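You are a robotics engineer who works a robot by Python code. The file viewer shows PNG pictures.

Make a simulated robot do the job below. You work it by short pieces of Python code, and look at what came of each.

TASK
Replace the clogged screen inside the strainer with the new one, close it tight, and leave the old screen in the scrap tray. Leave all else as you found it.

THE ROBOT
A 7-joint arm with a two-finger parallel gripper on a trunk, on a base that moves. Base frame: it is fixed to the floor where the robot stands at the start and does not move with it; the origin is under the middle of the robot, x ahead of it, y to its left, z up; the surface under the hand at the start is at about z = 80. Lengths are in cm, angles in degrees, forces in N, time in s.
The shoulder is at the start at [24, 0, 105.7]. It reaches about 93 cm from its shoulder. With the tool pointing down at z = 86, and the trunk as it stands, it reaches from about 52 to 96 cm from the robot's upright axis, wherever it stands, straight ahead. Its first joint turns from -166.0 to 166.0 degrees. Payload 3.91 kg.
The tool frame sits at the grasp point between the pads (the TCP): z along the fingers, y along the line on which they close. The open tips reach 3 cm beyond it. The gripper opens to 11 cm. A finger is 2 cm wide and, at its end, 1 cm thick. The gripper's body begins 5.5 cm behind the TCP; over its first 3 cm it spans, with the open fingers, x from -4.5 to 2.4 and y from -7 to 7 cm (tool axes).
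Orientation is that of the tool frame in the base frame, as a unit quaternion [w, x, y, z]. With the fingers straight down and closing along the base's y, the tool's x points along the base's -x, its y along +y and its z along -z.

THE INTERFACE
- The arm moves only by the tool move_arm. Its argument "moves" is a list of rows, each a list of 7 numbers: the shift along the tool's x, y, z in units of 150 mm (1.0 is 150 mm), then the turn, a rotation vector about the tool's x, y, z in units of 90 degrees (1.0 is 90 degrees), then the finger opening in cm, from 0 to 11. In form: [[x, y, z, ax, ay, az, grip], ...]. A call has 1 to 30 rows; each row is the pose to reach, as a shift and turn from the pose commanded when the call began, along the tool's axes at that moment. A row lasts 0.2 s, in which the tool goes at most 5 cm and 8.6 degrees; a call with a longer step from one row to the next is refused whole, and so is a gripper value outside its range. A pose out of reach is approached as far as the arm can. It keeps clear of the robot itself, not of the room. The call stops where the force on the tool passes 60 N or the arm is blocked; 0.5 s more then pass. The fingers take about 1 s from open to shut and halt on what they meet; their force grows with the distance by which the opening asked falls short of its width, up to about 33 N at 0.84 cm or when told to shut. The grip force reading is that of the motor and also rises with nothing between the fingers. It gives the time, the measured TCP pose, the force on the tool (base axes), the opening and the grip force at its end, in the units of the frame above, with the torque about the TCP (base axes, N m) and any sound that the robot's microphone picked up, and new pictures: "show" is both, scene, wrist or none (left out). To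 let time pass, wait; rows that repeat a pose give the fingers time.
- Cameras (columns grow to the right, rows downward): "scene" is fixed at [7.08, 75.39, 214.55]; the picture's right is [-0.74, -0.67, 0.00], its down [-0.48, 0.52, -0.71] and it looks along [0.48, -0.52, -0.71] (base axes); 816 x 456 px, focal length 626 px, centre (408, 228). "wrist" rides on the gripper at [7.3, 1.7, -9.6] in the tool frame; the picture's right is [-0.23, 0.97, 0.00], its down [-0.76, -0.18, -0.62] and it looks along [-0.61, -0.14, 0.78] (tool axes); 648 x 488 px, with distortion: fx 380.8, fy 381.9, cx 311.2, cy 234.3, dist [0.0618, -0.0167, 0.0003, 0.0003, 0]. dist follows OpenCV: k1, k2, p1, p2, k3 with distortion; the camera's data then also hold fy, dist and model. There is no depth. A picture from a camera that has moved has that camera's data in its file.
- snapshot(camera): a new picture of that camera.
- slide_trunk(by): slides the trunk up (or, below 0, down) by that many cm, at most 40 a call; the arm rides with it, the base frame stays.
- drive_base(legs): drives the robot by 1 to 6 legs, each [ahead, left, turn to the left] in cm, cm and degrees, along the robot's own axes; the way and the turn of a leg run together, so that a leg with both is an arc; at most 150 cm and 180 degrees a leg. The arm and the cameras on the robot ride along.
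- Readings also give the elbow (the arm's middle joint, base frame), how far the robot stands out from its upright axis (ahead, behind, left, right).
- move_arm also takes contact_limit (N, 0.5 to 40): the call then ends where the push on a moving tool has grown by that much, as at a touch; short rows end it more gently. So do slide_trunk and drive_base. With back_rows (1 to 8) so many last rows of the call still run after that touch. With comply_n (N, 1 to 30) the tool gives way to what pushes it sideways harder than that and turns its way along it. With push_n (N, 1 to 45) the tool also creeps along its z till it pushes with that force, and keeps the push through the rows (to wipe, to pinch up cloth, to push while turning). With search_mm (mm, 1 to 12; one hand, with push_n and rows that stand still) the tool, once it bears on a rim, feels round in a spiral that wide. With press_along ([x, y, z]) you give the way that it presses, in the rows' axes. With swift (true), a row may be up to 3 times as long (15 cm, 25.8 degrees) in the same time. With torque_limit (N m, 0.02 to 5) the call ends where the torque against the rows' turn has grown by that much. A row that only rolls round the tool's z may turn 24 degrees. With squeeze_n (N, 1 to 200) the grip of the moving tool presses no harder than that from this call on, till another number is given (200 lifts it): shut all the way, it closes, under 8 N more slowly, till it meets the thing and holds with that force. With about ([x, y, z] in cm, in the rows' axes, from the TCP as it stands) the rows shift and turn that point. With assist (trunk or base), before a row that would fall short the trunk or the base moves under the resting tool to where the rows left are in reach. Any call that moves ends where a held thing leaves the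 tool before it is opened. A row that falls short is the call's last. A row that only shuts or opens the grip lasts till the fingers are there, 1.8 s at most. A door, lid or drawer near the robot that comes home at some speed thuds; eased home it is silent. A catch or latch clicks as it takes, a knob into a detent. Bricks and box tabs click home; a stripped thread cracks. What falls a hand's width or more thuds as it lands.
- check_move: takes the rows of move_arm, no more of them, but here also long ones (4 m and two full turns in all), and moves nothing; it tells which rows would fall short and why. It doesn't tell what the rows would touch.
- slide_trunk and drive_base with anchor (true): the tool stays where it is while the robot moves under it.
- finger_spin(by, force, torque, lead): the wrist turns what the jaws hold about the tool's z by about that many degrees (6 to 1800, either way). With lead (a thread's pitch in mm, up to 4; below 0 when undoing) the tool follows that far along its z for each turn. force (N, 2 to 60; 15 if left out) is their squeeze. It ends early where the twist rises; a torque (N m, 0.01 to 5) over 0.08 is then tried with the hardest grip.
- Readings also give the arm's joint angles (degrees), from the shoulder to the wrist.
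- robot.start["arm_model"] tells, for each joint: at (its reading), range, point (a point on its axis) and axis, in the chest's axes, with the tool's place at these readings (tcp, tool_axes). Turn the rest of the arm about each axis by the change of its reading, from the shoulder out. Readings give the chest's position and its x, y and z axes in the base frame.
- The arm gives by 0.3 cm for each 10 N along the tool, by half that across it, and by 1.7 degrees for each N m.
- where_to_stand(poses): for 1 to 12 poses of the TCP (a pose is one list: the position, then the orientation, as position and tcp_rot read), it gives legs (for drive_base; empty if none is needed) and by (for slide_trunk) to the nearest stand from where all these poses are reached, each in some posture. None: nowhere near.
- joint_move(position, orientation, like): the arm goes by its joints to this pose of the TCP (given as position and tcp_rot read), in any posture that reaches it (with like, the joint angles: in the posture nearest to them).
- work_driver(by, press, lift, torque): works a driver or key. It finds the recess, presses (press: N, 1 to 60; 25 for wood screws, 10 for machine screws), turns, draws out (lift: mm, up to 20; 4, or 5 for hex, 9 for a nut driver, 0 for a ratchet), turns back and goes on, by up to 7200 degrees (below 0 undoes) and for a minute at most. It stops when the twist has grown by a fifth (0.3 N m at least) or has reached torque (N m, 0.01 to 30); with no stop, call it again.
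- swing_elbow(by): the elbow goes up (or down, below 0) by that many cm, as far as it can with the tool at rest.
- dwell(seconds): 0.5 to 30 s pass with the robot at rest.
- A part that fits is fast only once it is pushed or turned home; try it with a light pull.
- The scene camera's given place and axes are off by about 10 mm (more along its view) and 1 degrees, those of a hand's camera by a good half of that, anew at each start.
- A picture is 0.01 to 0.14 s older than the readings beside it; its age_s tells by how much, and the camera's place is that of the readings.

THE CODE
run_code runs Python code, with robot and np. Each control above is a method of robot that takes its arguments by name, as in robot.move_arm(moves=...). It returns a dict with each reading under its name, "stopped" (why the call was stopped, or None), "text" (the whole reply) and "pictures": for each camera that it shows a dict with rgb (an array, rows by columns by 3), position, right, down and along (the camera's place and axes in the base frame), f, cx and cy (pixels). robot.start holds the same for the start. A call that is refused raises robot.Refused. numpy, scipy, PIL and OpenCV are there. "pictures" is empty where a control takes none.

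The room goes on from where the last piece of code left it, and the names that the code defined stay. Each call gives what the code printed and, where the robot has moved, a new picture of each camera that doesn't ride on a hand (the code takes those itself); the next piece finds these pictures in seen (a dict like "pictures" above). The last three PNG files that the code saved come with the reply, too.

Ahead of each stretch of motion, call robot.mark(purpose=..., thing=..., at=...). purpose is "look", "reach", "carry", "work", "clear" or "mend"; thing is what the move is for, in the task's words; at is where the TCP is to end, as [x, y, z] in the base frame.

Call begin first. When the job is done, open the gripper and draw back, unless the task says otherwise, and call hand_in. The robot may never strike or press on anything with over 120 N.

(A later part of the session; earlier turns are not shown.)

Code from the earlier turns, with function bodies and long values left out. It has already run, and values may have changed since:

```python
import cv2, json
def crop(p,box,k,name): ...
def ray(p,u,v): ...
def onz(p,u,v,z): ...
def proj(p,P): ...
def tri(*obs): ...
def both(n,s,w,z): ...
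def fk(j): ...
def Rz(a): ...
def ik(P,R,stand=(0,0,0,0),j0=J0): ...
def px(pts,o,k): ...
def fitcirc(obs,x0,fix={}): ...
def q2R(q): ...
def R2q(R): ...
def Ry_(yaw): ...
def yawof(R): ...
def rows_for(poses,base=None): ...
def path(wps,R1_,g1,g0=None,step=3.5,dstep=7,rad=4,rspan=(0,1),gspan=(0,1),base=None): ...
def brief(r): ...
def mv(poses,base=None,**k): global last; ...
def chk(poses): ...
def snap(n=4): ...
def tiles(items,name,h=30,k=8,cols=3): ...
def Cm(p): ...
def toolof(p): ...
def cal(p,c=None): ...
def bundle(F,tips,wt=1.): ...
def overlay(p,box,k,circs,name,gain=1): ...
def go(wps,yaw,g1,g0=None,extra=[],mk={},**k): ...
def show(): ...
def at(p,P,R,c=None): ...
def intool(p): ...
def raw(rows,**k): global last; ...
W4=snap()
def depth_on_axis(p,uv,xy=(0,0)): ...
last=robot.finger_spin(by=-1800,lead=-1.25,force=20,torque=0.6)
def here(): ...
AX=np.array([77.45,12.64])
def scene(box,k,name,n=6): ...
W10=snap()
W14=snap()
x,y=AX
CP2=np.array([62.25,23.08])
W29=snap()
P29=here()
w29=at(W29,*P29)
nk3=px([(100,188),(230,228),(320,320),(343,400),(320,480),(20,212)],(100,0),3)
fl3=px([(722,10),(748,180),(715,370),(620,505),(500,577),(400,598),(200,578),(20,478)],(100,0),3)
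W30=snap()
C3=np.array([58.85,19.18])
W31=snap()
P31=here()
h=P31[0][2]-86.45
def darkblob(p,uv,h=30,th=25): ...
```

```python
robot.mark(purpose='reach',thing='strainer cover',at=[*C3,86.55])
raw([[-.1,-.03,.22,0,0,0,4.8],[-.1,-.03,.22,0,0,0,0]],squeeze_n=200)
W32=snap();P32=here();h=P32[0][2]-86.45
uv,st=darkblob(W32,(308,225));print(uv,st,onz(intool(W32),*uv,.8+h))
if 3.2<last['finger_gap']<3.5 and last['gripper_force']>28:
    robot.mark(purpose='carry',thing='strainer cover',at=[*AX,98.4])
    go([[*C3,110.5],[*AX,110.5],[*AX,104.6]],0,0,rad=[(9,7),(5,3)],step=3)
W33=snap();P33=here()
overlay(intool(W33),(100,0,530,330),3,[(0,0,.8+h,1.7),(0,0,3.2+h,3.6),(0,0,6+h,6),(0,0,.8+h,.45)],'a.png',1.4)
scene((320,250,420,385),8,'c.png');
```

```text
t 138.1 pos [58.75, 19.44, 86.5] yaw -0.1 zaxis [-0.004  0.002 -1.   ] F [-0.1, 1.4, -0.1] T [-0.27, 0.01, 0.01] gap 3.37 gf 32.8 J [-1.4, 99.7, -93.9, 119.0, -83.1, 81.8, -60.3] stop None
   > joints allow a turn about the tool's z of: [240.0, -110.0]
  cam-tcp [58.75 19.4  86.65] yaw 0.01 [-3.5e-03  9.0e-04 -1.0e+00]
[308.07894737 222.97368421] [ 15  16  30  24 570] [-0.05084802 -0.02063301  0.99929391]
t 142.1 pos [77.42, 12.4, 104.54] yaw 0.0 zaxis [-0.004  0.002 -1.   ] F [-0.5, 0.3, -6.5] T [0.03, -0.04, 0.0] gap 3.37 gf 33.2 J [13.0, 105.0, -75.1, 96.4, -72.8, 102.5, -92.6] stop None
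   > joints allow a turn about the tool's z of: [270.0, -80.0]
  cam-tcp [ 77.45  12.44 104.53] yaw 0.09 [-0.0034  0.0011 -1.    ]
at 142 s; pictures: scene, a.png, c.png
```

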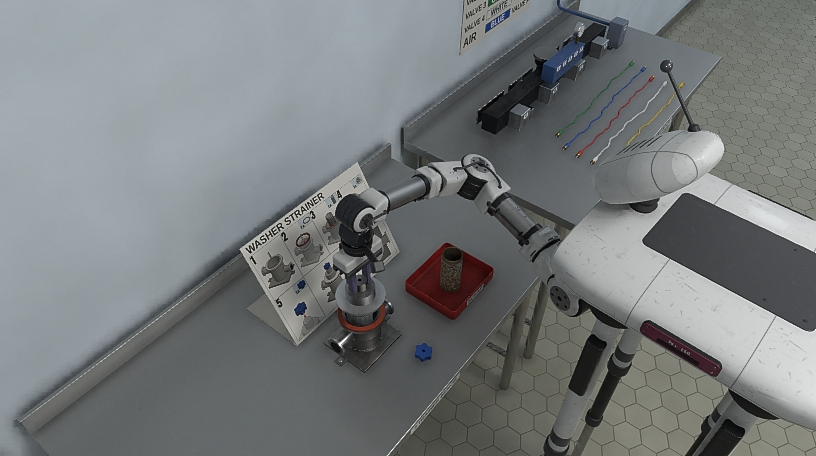

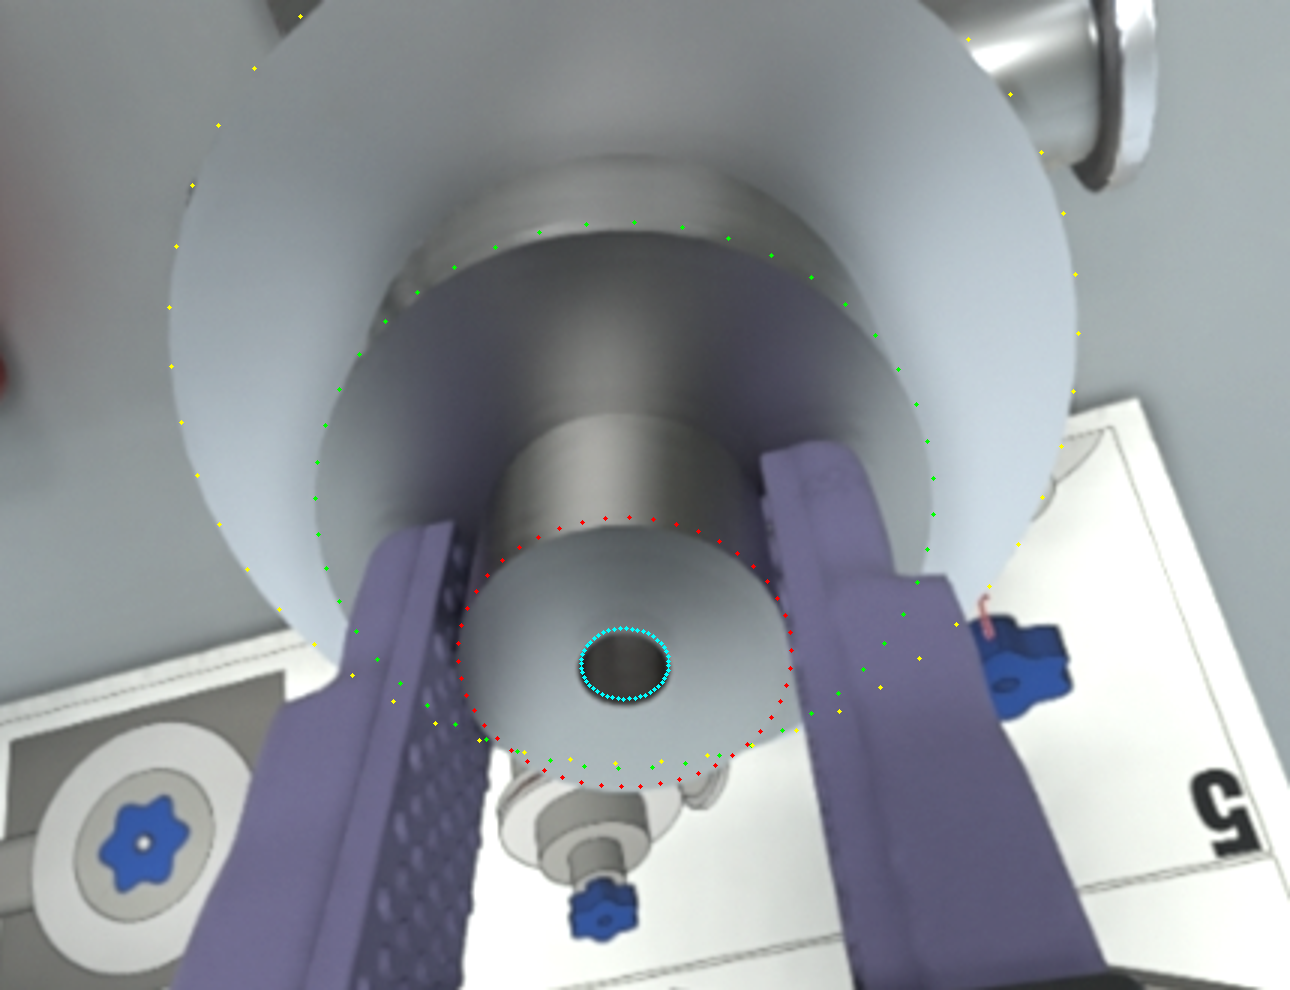

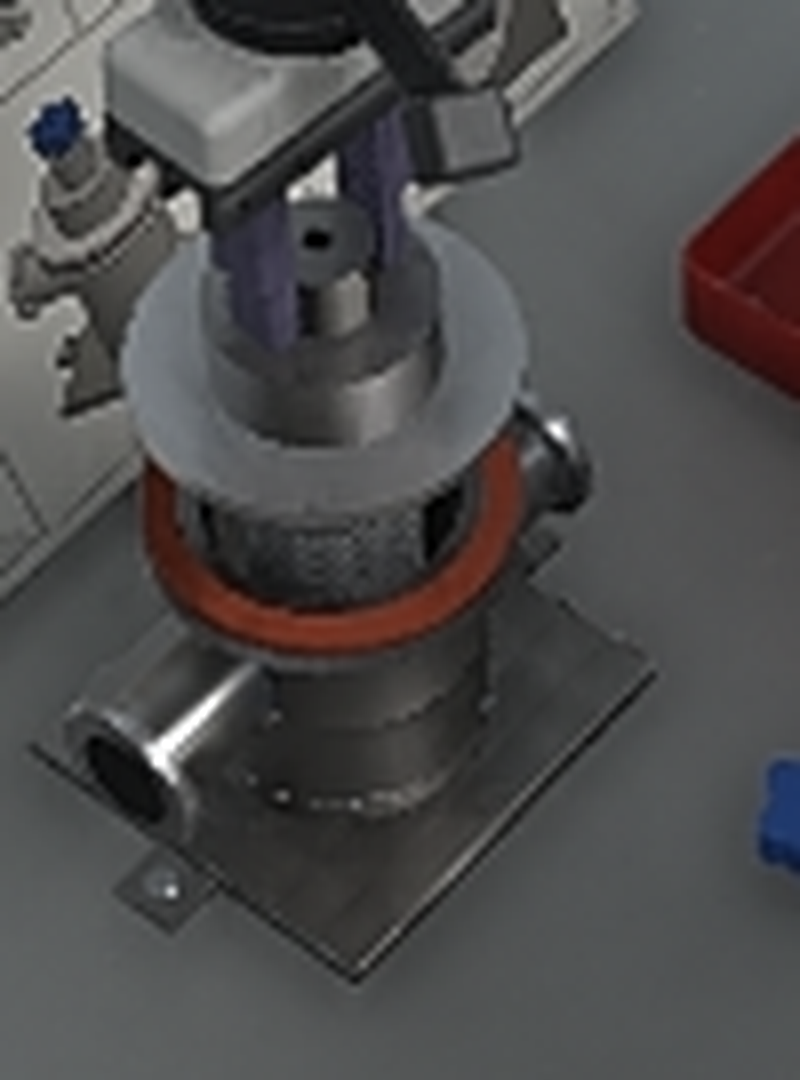

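```python
P,R=P33
zs=np.r_[.3,.7,1.0,1.3,1.6,1.9,2.2,2.6,3.0,3.4,3.8,4.2,4.6,5.0,5.4,5.7,5.9,6.1,6.3,6.5,6.7]
d=np.array([AX[0]-.03-P[0],(AX[1]-P[1])*.85])
raw([[*(R.T@np.r_[d*min(1,z/.7),-z]),0,0,0,0] for z in zs],contact_limit=8)
W34=snap();P34=here()
overlay(intool(W34),(100,0,530,330),3,[(0,0,.8+h,1.7),(0,0,3.2+h,3.6),(0,0,6+h,6)],'a.png',1.4)
scene((320,250,420,385),8,'c.png');
```

```text
t 146.7 pos [77.54, 12.71, 98.52] yaw -0.1 zaxis [-0.002  0.002 -1.   ] F [-0.7, 0.4, -5.5] T [-0.08, 0.07, -0.02] gap 3.37 gf 33.1 J [13.9, 100.8, -79.7, 100.5, -77.4, 97.8, -91.3] stop stopped in row 21: the force on the tool changed by as much as was asked; the commanded pose now lies on the row's line, as far along as the tool got
   > joints allow a turn about the tool's z of: [270.0, -80.0]
   > stopped in row 21: the force on the tool changed by as much as was asked; the commanded pose now lies on the row's line, as far along as the tool got
  cam-tcp [77.53 12.7  98.48] yaw -0.04 [-1.e-04  2.e-03 -1.e+00]
at 147 s; pictures: scene, a.png, c.png
```

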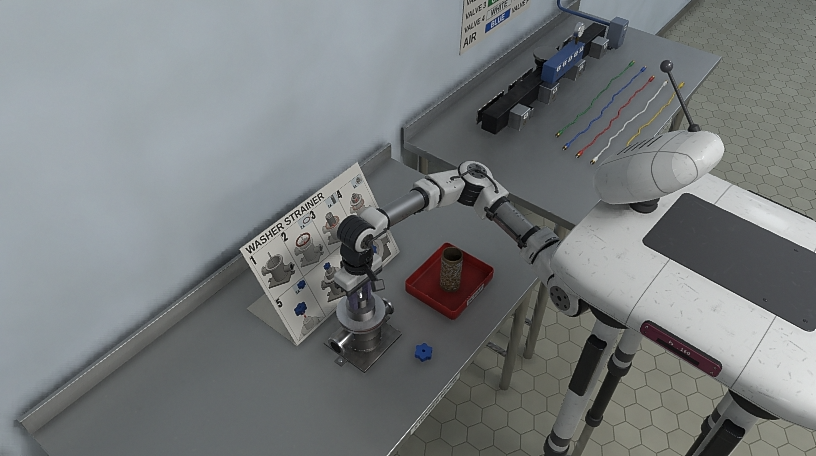

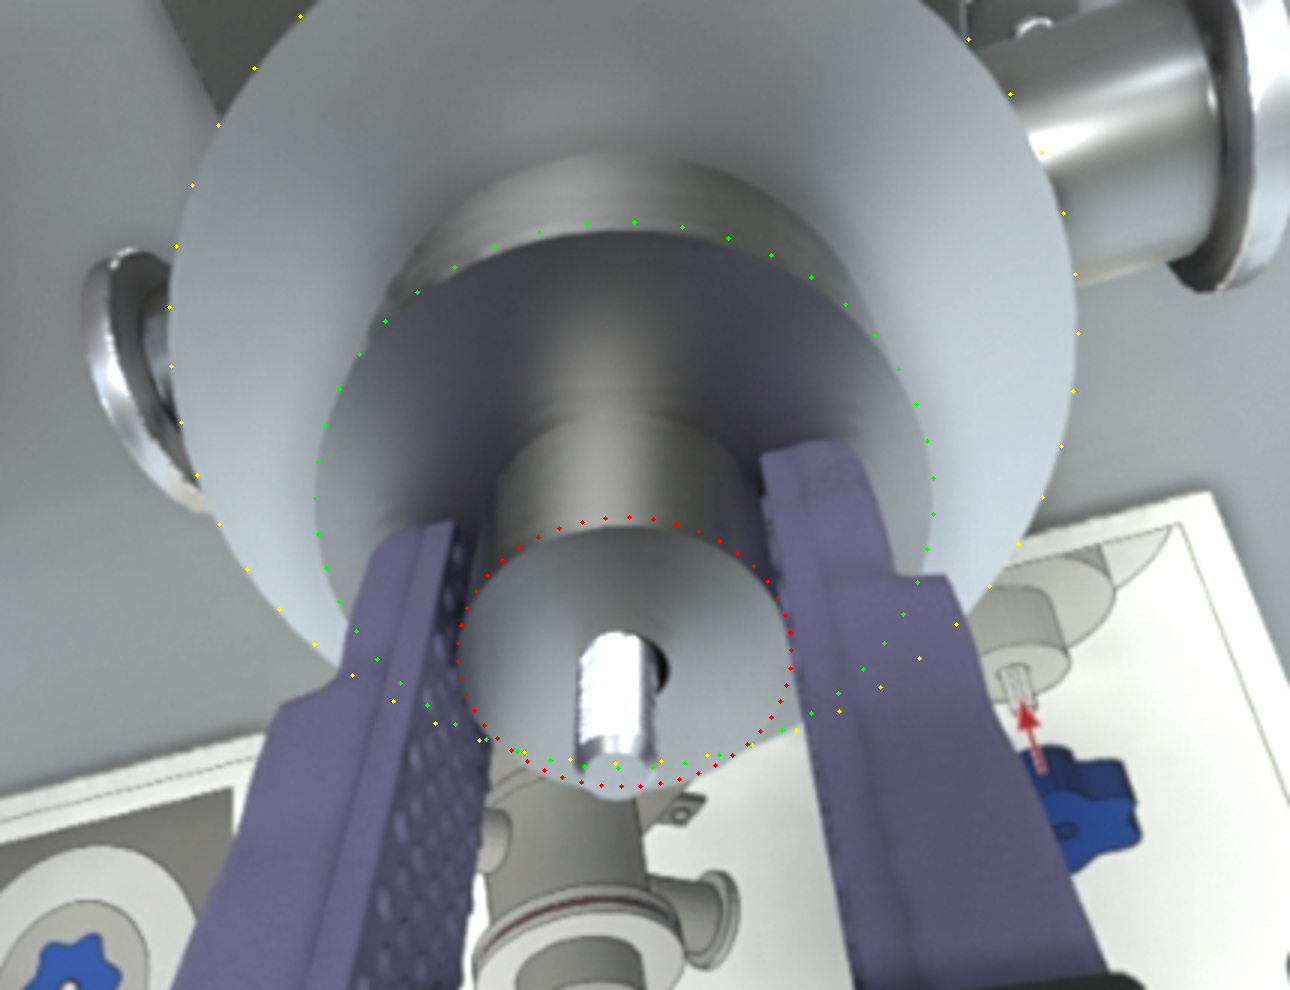

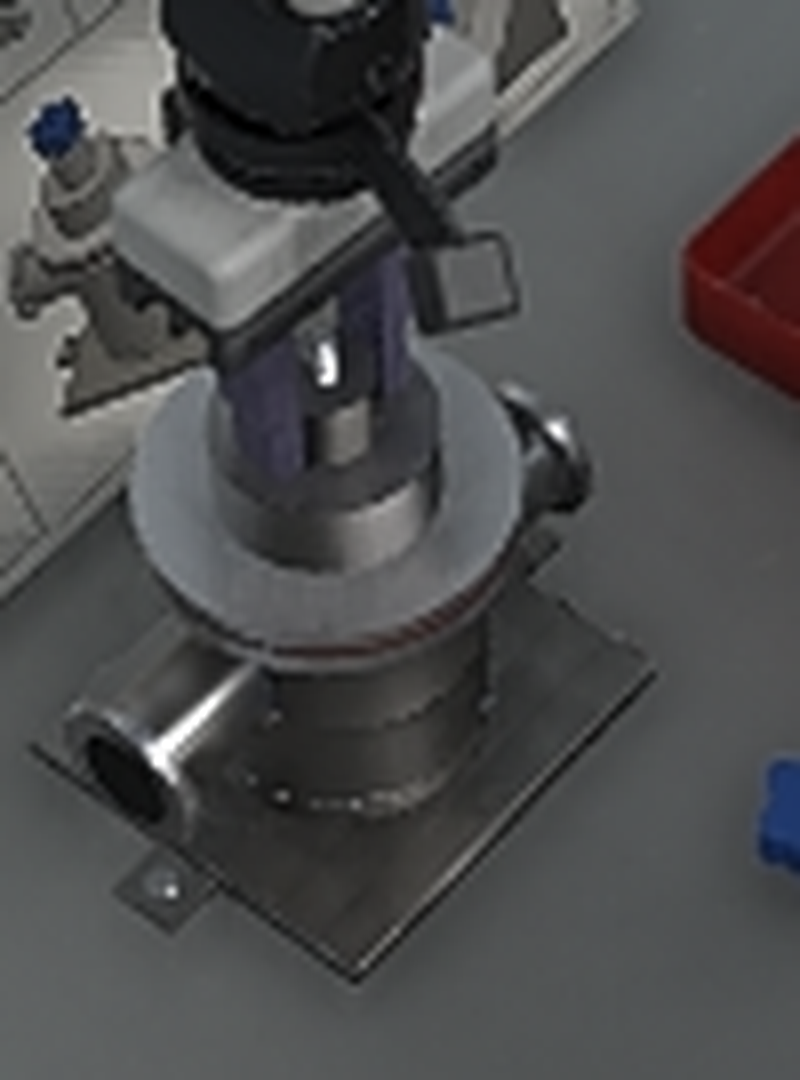

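```python
raw([[0,-.06,.18,0,0,0,0],[0,-.06,.18,0,0,0,5.8]])
W35=snap();P35=here();crop(W35,(100,0,530,330),2.5,'a.png')
KP2=np.array([62.47,5.96])
robot.mark(purpose='reach',thing='strainer knob',at=[*KP2,83.5])
go([[*AX,106.5],[*KP2,106.5],[*KP2,87.5]],0,6.2,5.8,rad=[(3,5),(6,10)])
W36=snap();P36=here();w36=at(W36,*P36)
overlay(w36,(100,0,530,330),3,[(*KP2,82.5,2.37),(*KP2,82.5,.425)],'b.png',1.4)
scene((330,270,400,380),10,'c.png');
```

```text
t 147.6 pos [77.52, 12.63, 98.4] yaw -0.1 zaxis [-0.002  0.002 -1.   ] F [0.3, 0.4, 0.1] T [-0.02, 0.0, 0.03] gap 5.77 gf 0.0 J [13.8, 100.7, -79.8, 100.4, -77.5, 97.8, -91.4] stop None
   > joints allow a turn about the tool's z of: [270.0, -80.0]
  cam-tcp [77.49 12.74 98.43] yaw -0.03 [-0.0016  0.0022 -1.    ]
t 150.6 pos [62.53, 5.75, 87.19] yaw -0.1 zaxis [-0.002  0.004 -1.   ] F [0.8, 0.3, -0.4] T [-0.01, 0.02, -0.05] gap 6.07 gf 0.2 J [24.0, 95.5, -89.0, 135.3, -85.5, 86.6, -68.6] stop None
   > joints allow a turn about the tool's z of: [240.0, -100.0]
  cam-tcp [62.53  5.74 87.2 ] yaw -0.02 [-8.0e-04  3.7e-03 -1.0e+00]
at 151 s; pictures: scene, a.png, b.png, c.png
```

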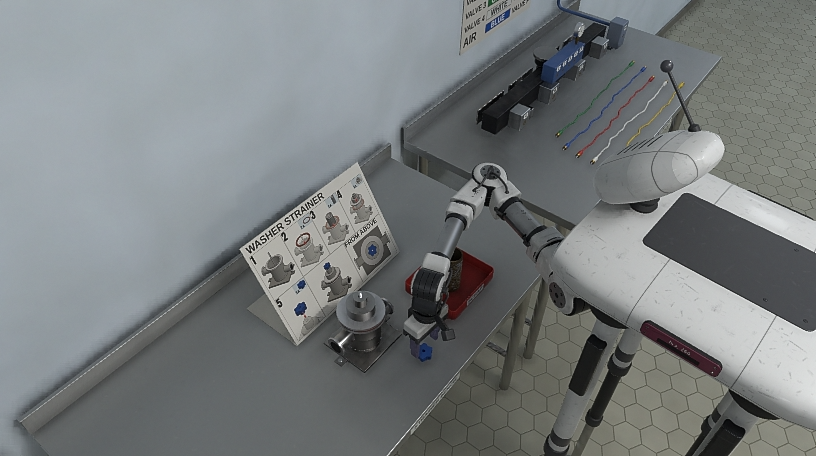

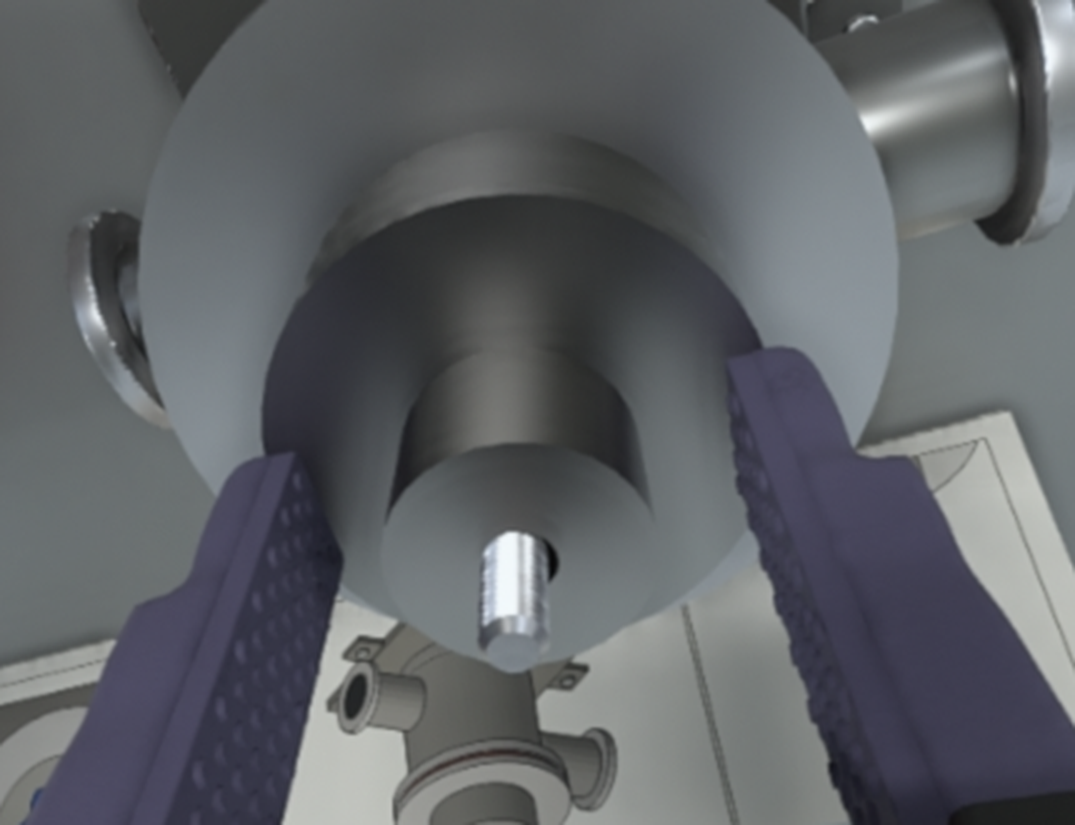

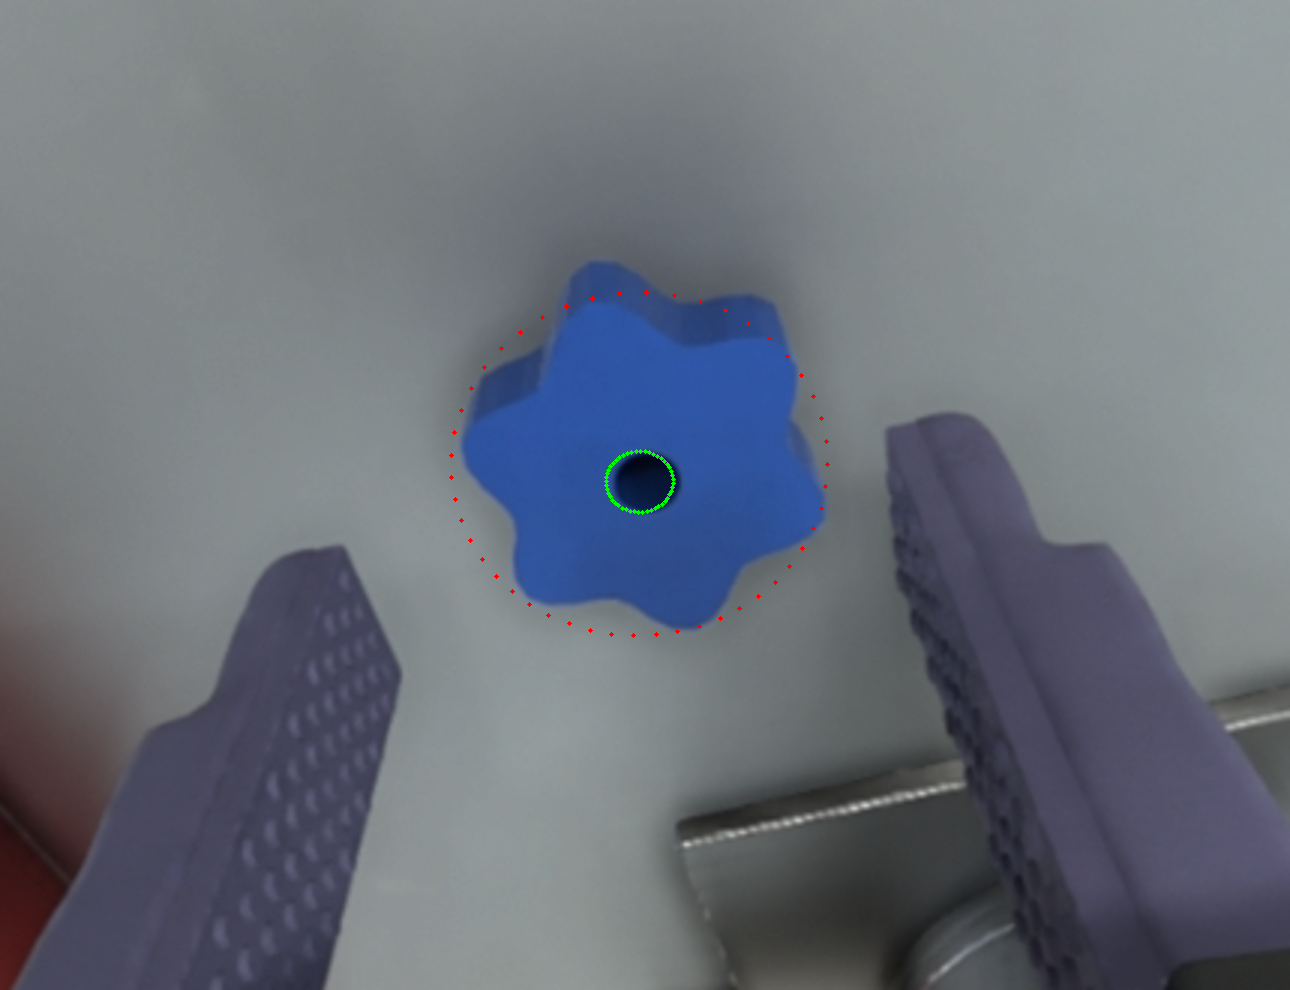

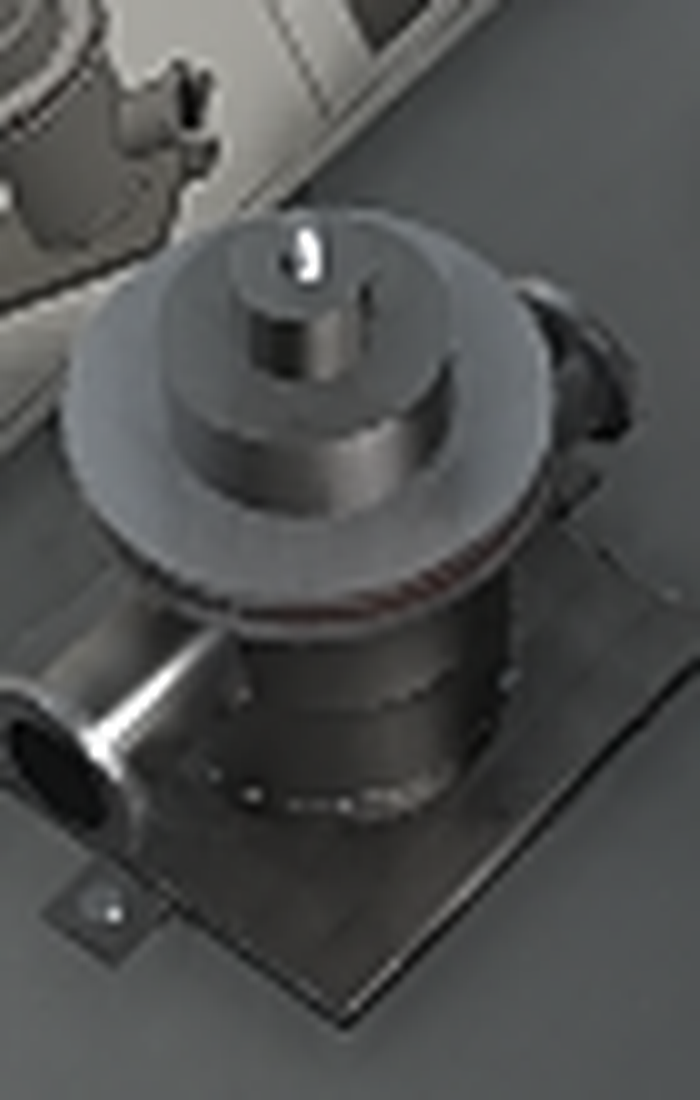

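```python
k=onz(w36,100+646/3,483/3,82.5);print(k)
P,R=P36;d=(k[:2]-P[:2])*.85;dz=P[2]-83.45
raw([[*(R.T@np.r_[d*f,-dz*t]),0,0,0,6.1] for f,t in[(.6,.18),(1,.5),(1,.82),(1,1)]])
W37=snap();P37=here();overlay(intool(W37),(170,60,460,360),4,[(0,0,.96,2.37),(0,0,.96,.425)],'a.png',1.4)
def knobfit(p):
    uv,st=darkblob(p,(308,222),h=24)
    a=p['rgb'].astype(float);m=(a[...,2]-a[...,0]>0.35*a[...,2])&(a[...,2]>30)
    m[:100]=0;m[320:]=0;m[:,:210]=0;m[:,410:]=0
    return uv.round(1),st[4],m.sum()
for p in(W4,W10,W37):print(knobfit(p))
uv=knobfit(W37)[0];print(onz(intool(W37),*uv,P37[0][2]-82.5))
```

```text
[62.49514961  6.03638884 82.5       ]
t 151.9 pos [62.72, 5.95, 83.74] yaw -0.1 zaxis [-0.002  0.004 -1.   ] F [0.5, 0.0, -0.3] T [-0.03, 0.01, 0.04] gap 6.07 gf 0.0 J [23.2, 93.4, -94.5, 134.8, -90.9, 84.2, -68.2] stop None
   > joints allow a turn about the tool's z of: [240.0, -100.0]
  cam-tcp [62.66  6.   83.75] yaw -0.06 [-8.e-04  4.e-03 -1.e+00]
(array([308. , 222.2]), np.int32(429), np.int64(15326))
(array([309.5, 222. ]), np.int32(461), np.int64(14966))
(array([309.1, 214.7]), np.int32(451), np.int64(14682))
[0.06798104 0.04029328 1.25297975]
at 152 s; pictures: scene, a.png
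```

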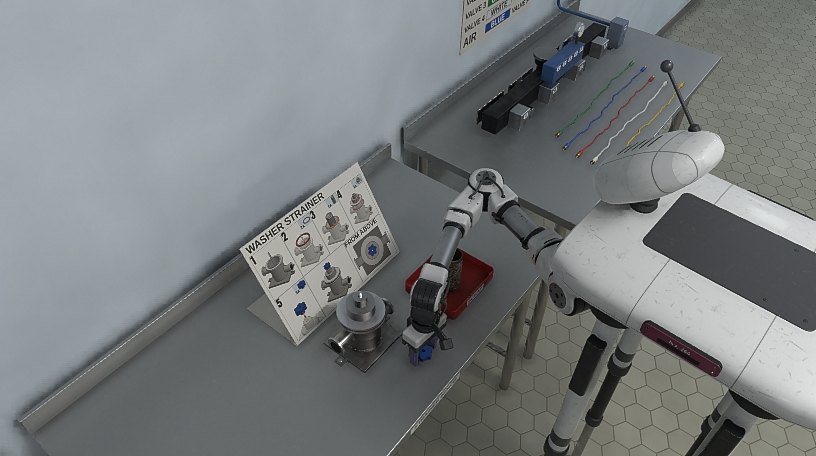

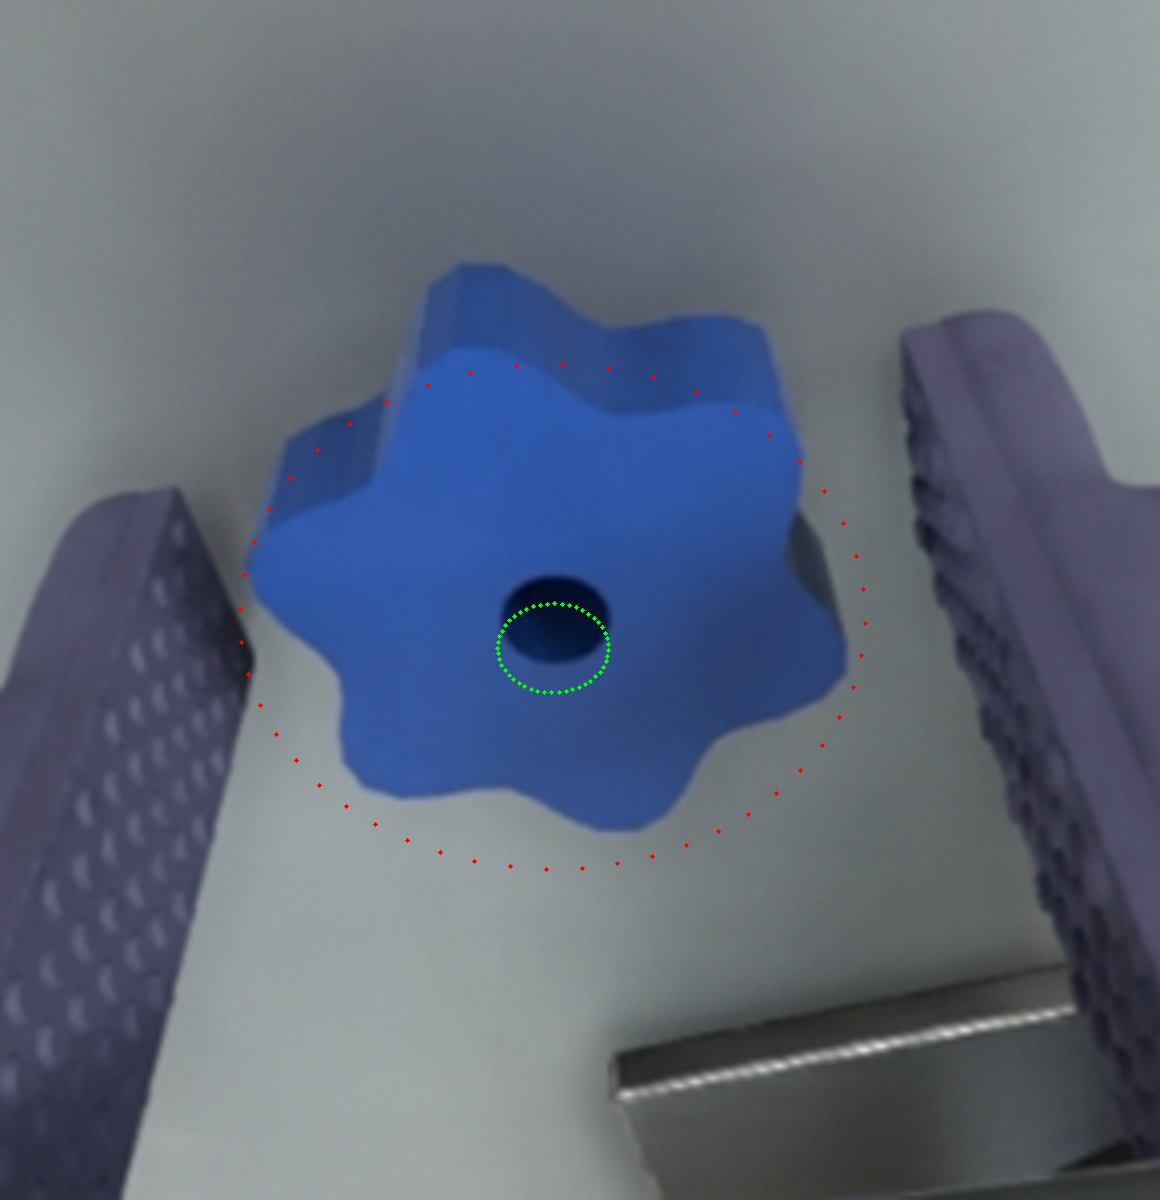

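```python
raw([[.08,.04,.25,0,0,0,5.3],[.08,.04,.25,0,0,0,0]])
W38=snap();P38=here();print(knobfit(W38))
if 4.2<last['finger_gap']<4.5 and last['gripper_force']>28:
    robot.mark(purpose='carry',thing='strainer knob',at=[*AX,101.7])
    go([[*KP2,107.5],[*AX,107.5],[*AX,103.9]],0,0,rad=[(9,6),(5,3)])
W39=snap();P39=here();w39=at(W39,*P39);print(knobfit(W39))
overlay(w39,(100,0,530,330),3,[(x,y,97.6,1.7),(x,y,95.2,3.6),(x,y,92.4,6)],'a.png',1.4)
```

```text
t 153.2 pos [62.44, 6.02, 83.38] yaw -0.0 zaxis [ 0.002  0.002 -1.   ] F [0.2, -0.9, 1.2] T [0.0, 0.02, 0.01] gap 4.32 gf 32.8 J [22.7, 93.3, -95.0, 134.8, -91.4, 84.1, -67.8] stop None
   > joints allow a turn about the tool's z of: [240.0, -100.0]
  cam-tcp [62.4   6.08 83.33] yaw 0.06 [ 2.1e-03  8.0e-04 -1.0e+00]
(array([308.5, 223.7]), np.int32(466), np.int64(15126))
t 156.4 pos [77.47, 12.83, 103.88] yaw -0.0 zaxis [ 0.002  0.    -1.   ] F [-0.1, -0.2, -0.7] T [-0.02, -0.03, 0.03] gap 4.32 gf 32.9 J [12.7, 104.9, -75.9, 96.6, -73.4, 101.8, -92.4] stop None
   > joints allow a turn about the tool's z of: [270.0, -80.0]
  cam-tcp [ 77.51  12.81 103.86] yaw 0.05 [ 0.0032  0.     -1.    ]
(array([308. , 223.6]), np.int32(452), np.int64(15823))
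at 156 s; pictures: scene, a.png
```

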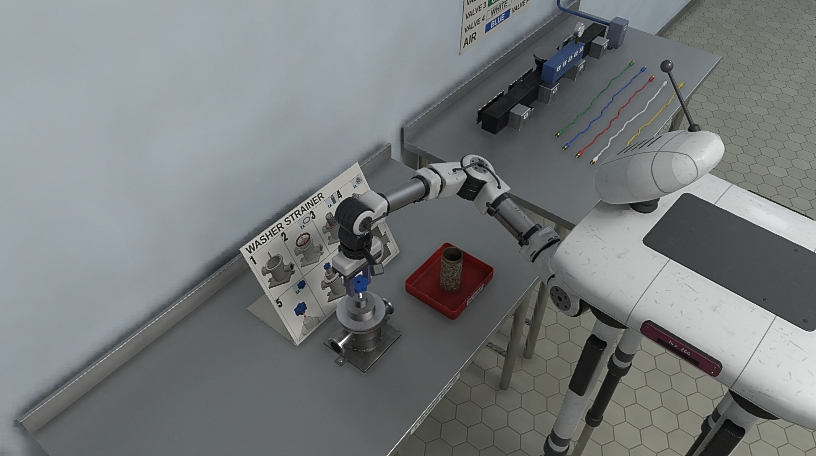

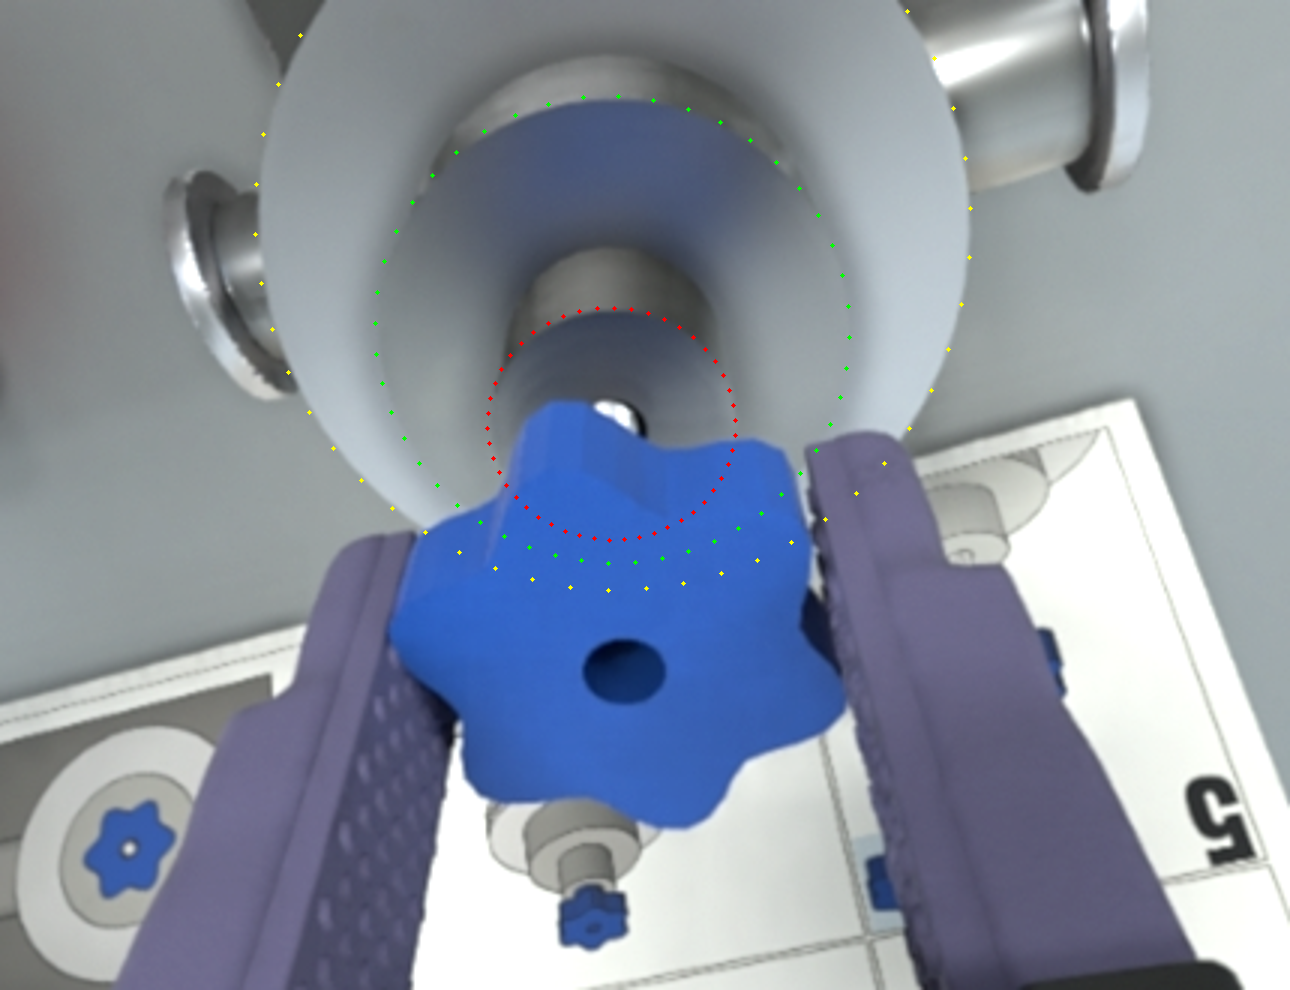

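```python
P,R=P39;d=np.array([-.05,-.19])
zs=np.r_[.25,.6,.9,np.arange(1.1,3.01,.2)]
raw([[*(R.T@np.r_[d*min(1,z/.6),-z]),0,0,0,0] for z in zs],contact_limit=5)
W40=snap();P40=here();print(knobfit(W40));hh=P40[0][2]
overlay(intool(W40),(100,0,530,330),3,[(0,0,hh-97.6,1.7),(0,0,hh-95.2,3.6),(0,0,hh-92.4,6)],'a.png',1.4)
scene((330,260,400,350),10,'c.png');
```

```text
t 159.2 pos [77.42, 12.62, 101.55] yaw -0.0 zaxis [ 0.004  0.002 -1.   ] F [-0.3, 0.4, 0.3] T [0.09, -0.01, 0.03] gap 4.34 gf 32.6 J [13.6, 103.2, -77.4, 98.8, -75.1, 99.9, -91.8] stop stopped in row 12: the force on the tool changed by as much as was asked; the commanded pose now lies on the row's line, as far along as the tool got
   > joints allow a turn about the tool's z of: [270.0, -80.0]
   > stopped in row 12: the force on the tool changed by as much as was asked; the commanded pose now lies on the row's line, as far along as the tool got
  cam-tcp [ 77.44  12.61 101.59] yaw 0.01 [ 0.0047  0.0028 -1.    ]
(array([308.3, 223.6]), np.int32(456), np.int64(16064))
at 159 s; pictures: scene, a.png, c.png
```

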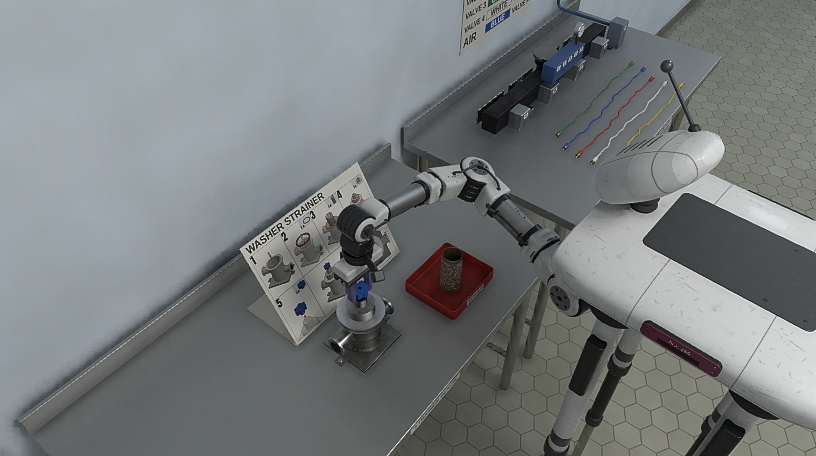

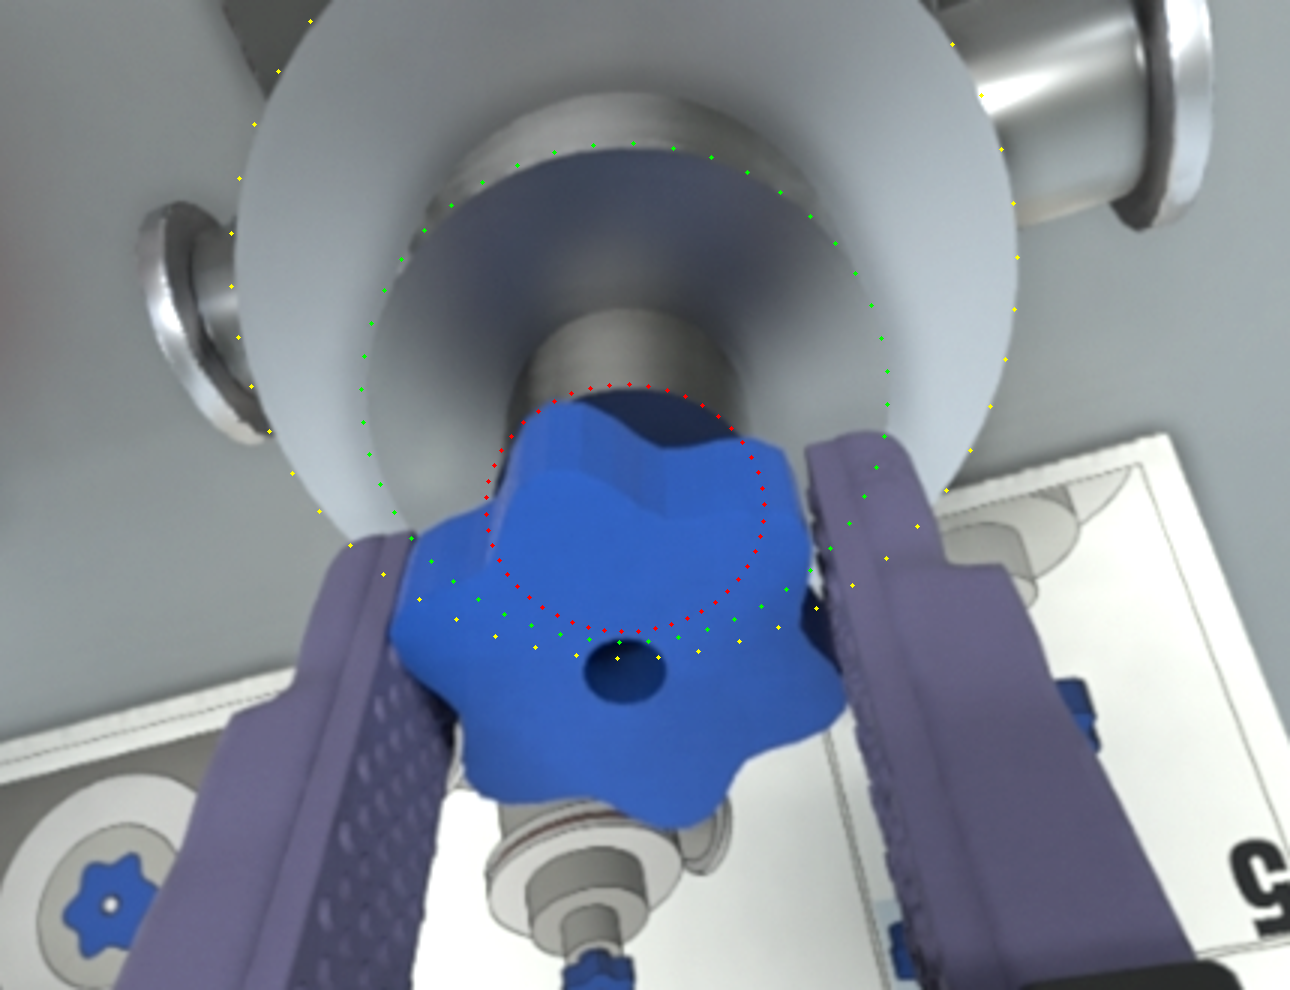

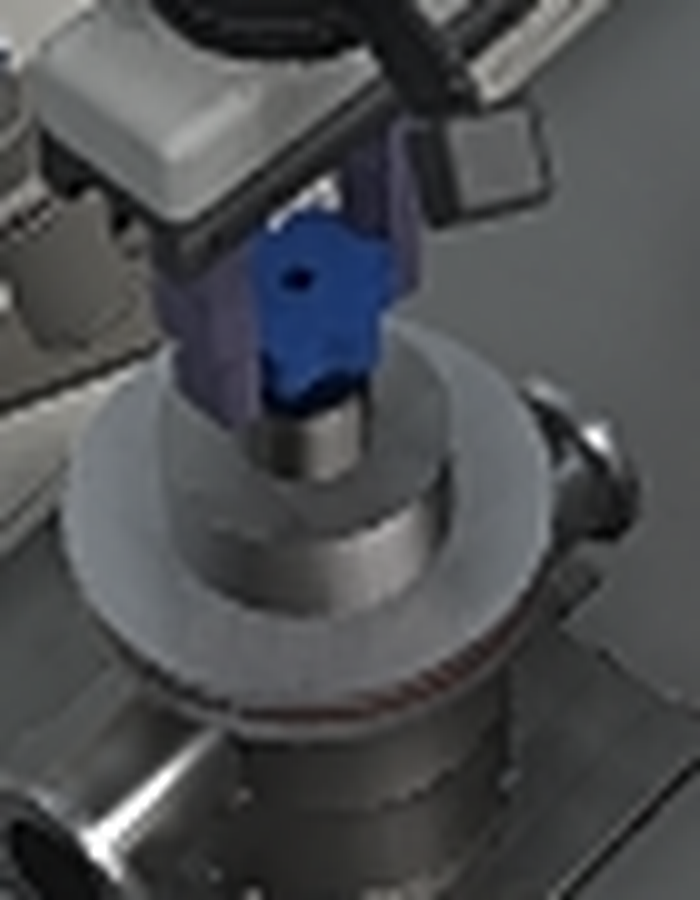

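```python
robot.mark(purpose='work',thing='strainer knob',at=[*AX,101.1])
r=raw([[0,0,0,0,0,a,0] for a in(3,10,22,36,50,60)],push_n=5,torque_limit=0.3)
W41=snap();print(knobfit(W41))
if not r['stopped']:
    last=robot.finger_spin(by=1800,lead=1.25,force=20,torque=0.3);brief(last);show()
W42=snap();P42=here();print(knobfit(W42));hh=P42[0][2]
overlay(intool(W42),(170,100,460,360),4,[(0,0,1.06,2.37),(0,0,1.06,.425)],'a.png',1.4)
scene((330,260,400,350),10,'c.png');
```

```text
t 160.9 pos [77.42, 12.61, 101.53] yaw -59.8 zaxis [ 0.003  0.001 -1.   ] F [-1.8, 2.9, 7.1] T [-0.04, 0.03, 0.03] gap 4.34 gf 32.4 J [14.6, 108.4, -81.8, 98.7, -70.6, 94.9, -33.7] stop None
   > joints allow a turn about the tool's z of: [210.0, -140.0]
  cam-tcp [ 77.47  12.59 101.56] yaw -59.82 [ 0.003   0.0013 -1.    ]
(array([307.9, 223.6]), np.int32(450), np.int64(15860))
t 222.1 pos [77.33, 12.55, 101.19] yaw -162.9 zaxis [-0.004 -0.003 -1.   ] F [0.6, 0.0, -0.2] T [0.01, -0.02, 0.01] gap 6.66 gf 0.0 J [14.9, 112.2, -85.4, 98.8, -67.2, 91.0, 67.8] stop the twist at the wrist rose to the torque asked for
   > mean force: [-0.21, 0.11, 0.03]
   > fingers rolled: 1416.0
   > strokes: 10
   > stopped: the twist at the wrist rose to the torque asked for
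  cam-tcp [ 77.35  12.48 101.15] yaw -162.71 [-0.0041 -0.0018 -1.    ]
(array([308. , 222.5]), np.int32(455), np.int64(13445))
at 222 s; pictures: scene, a.png, c.png
```

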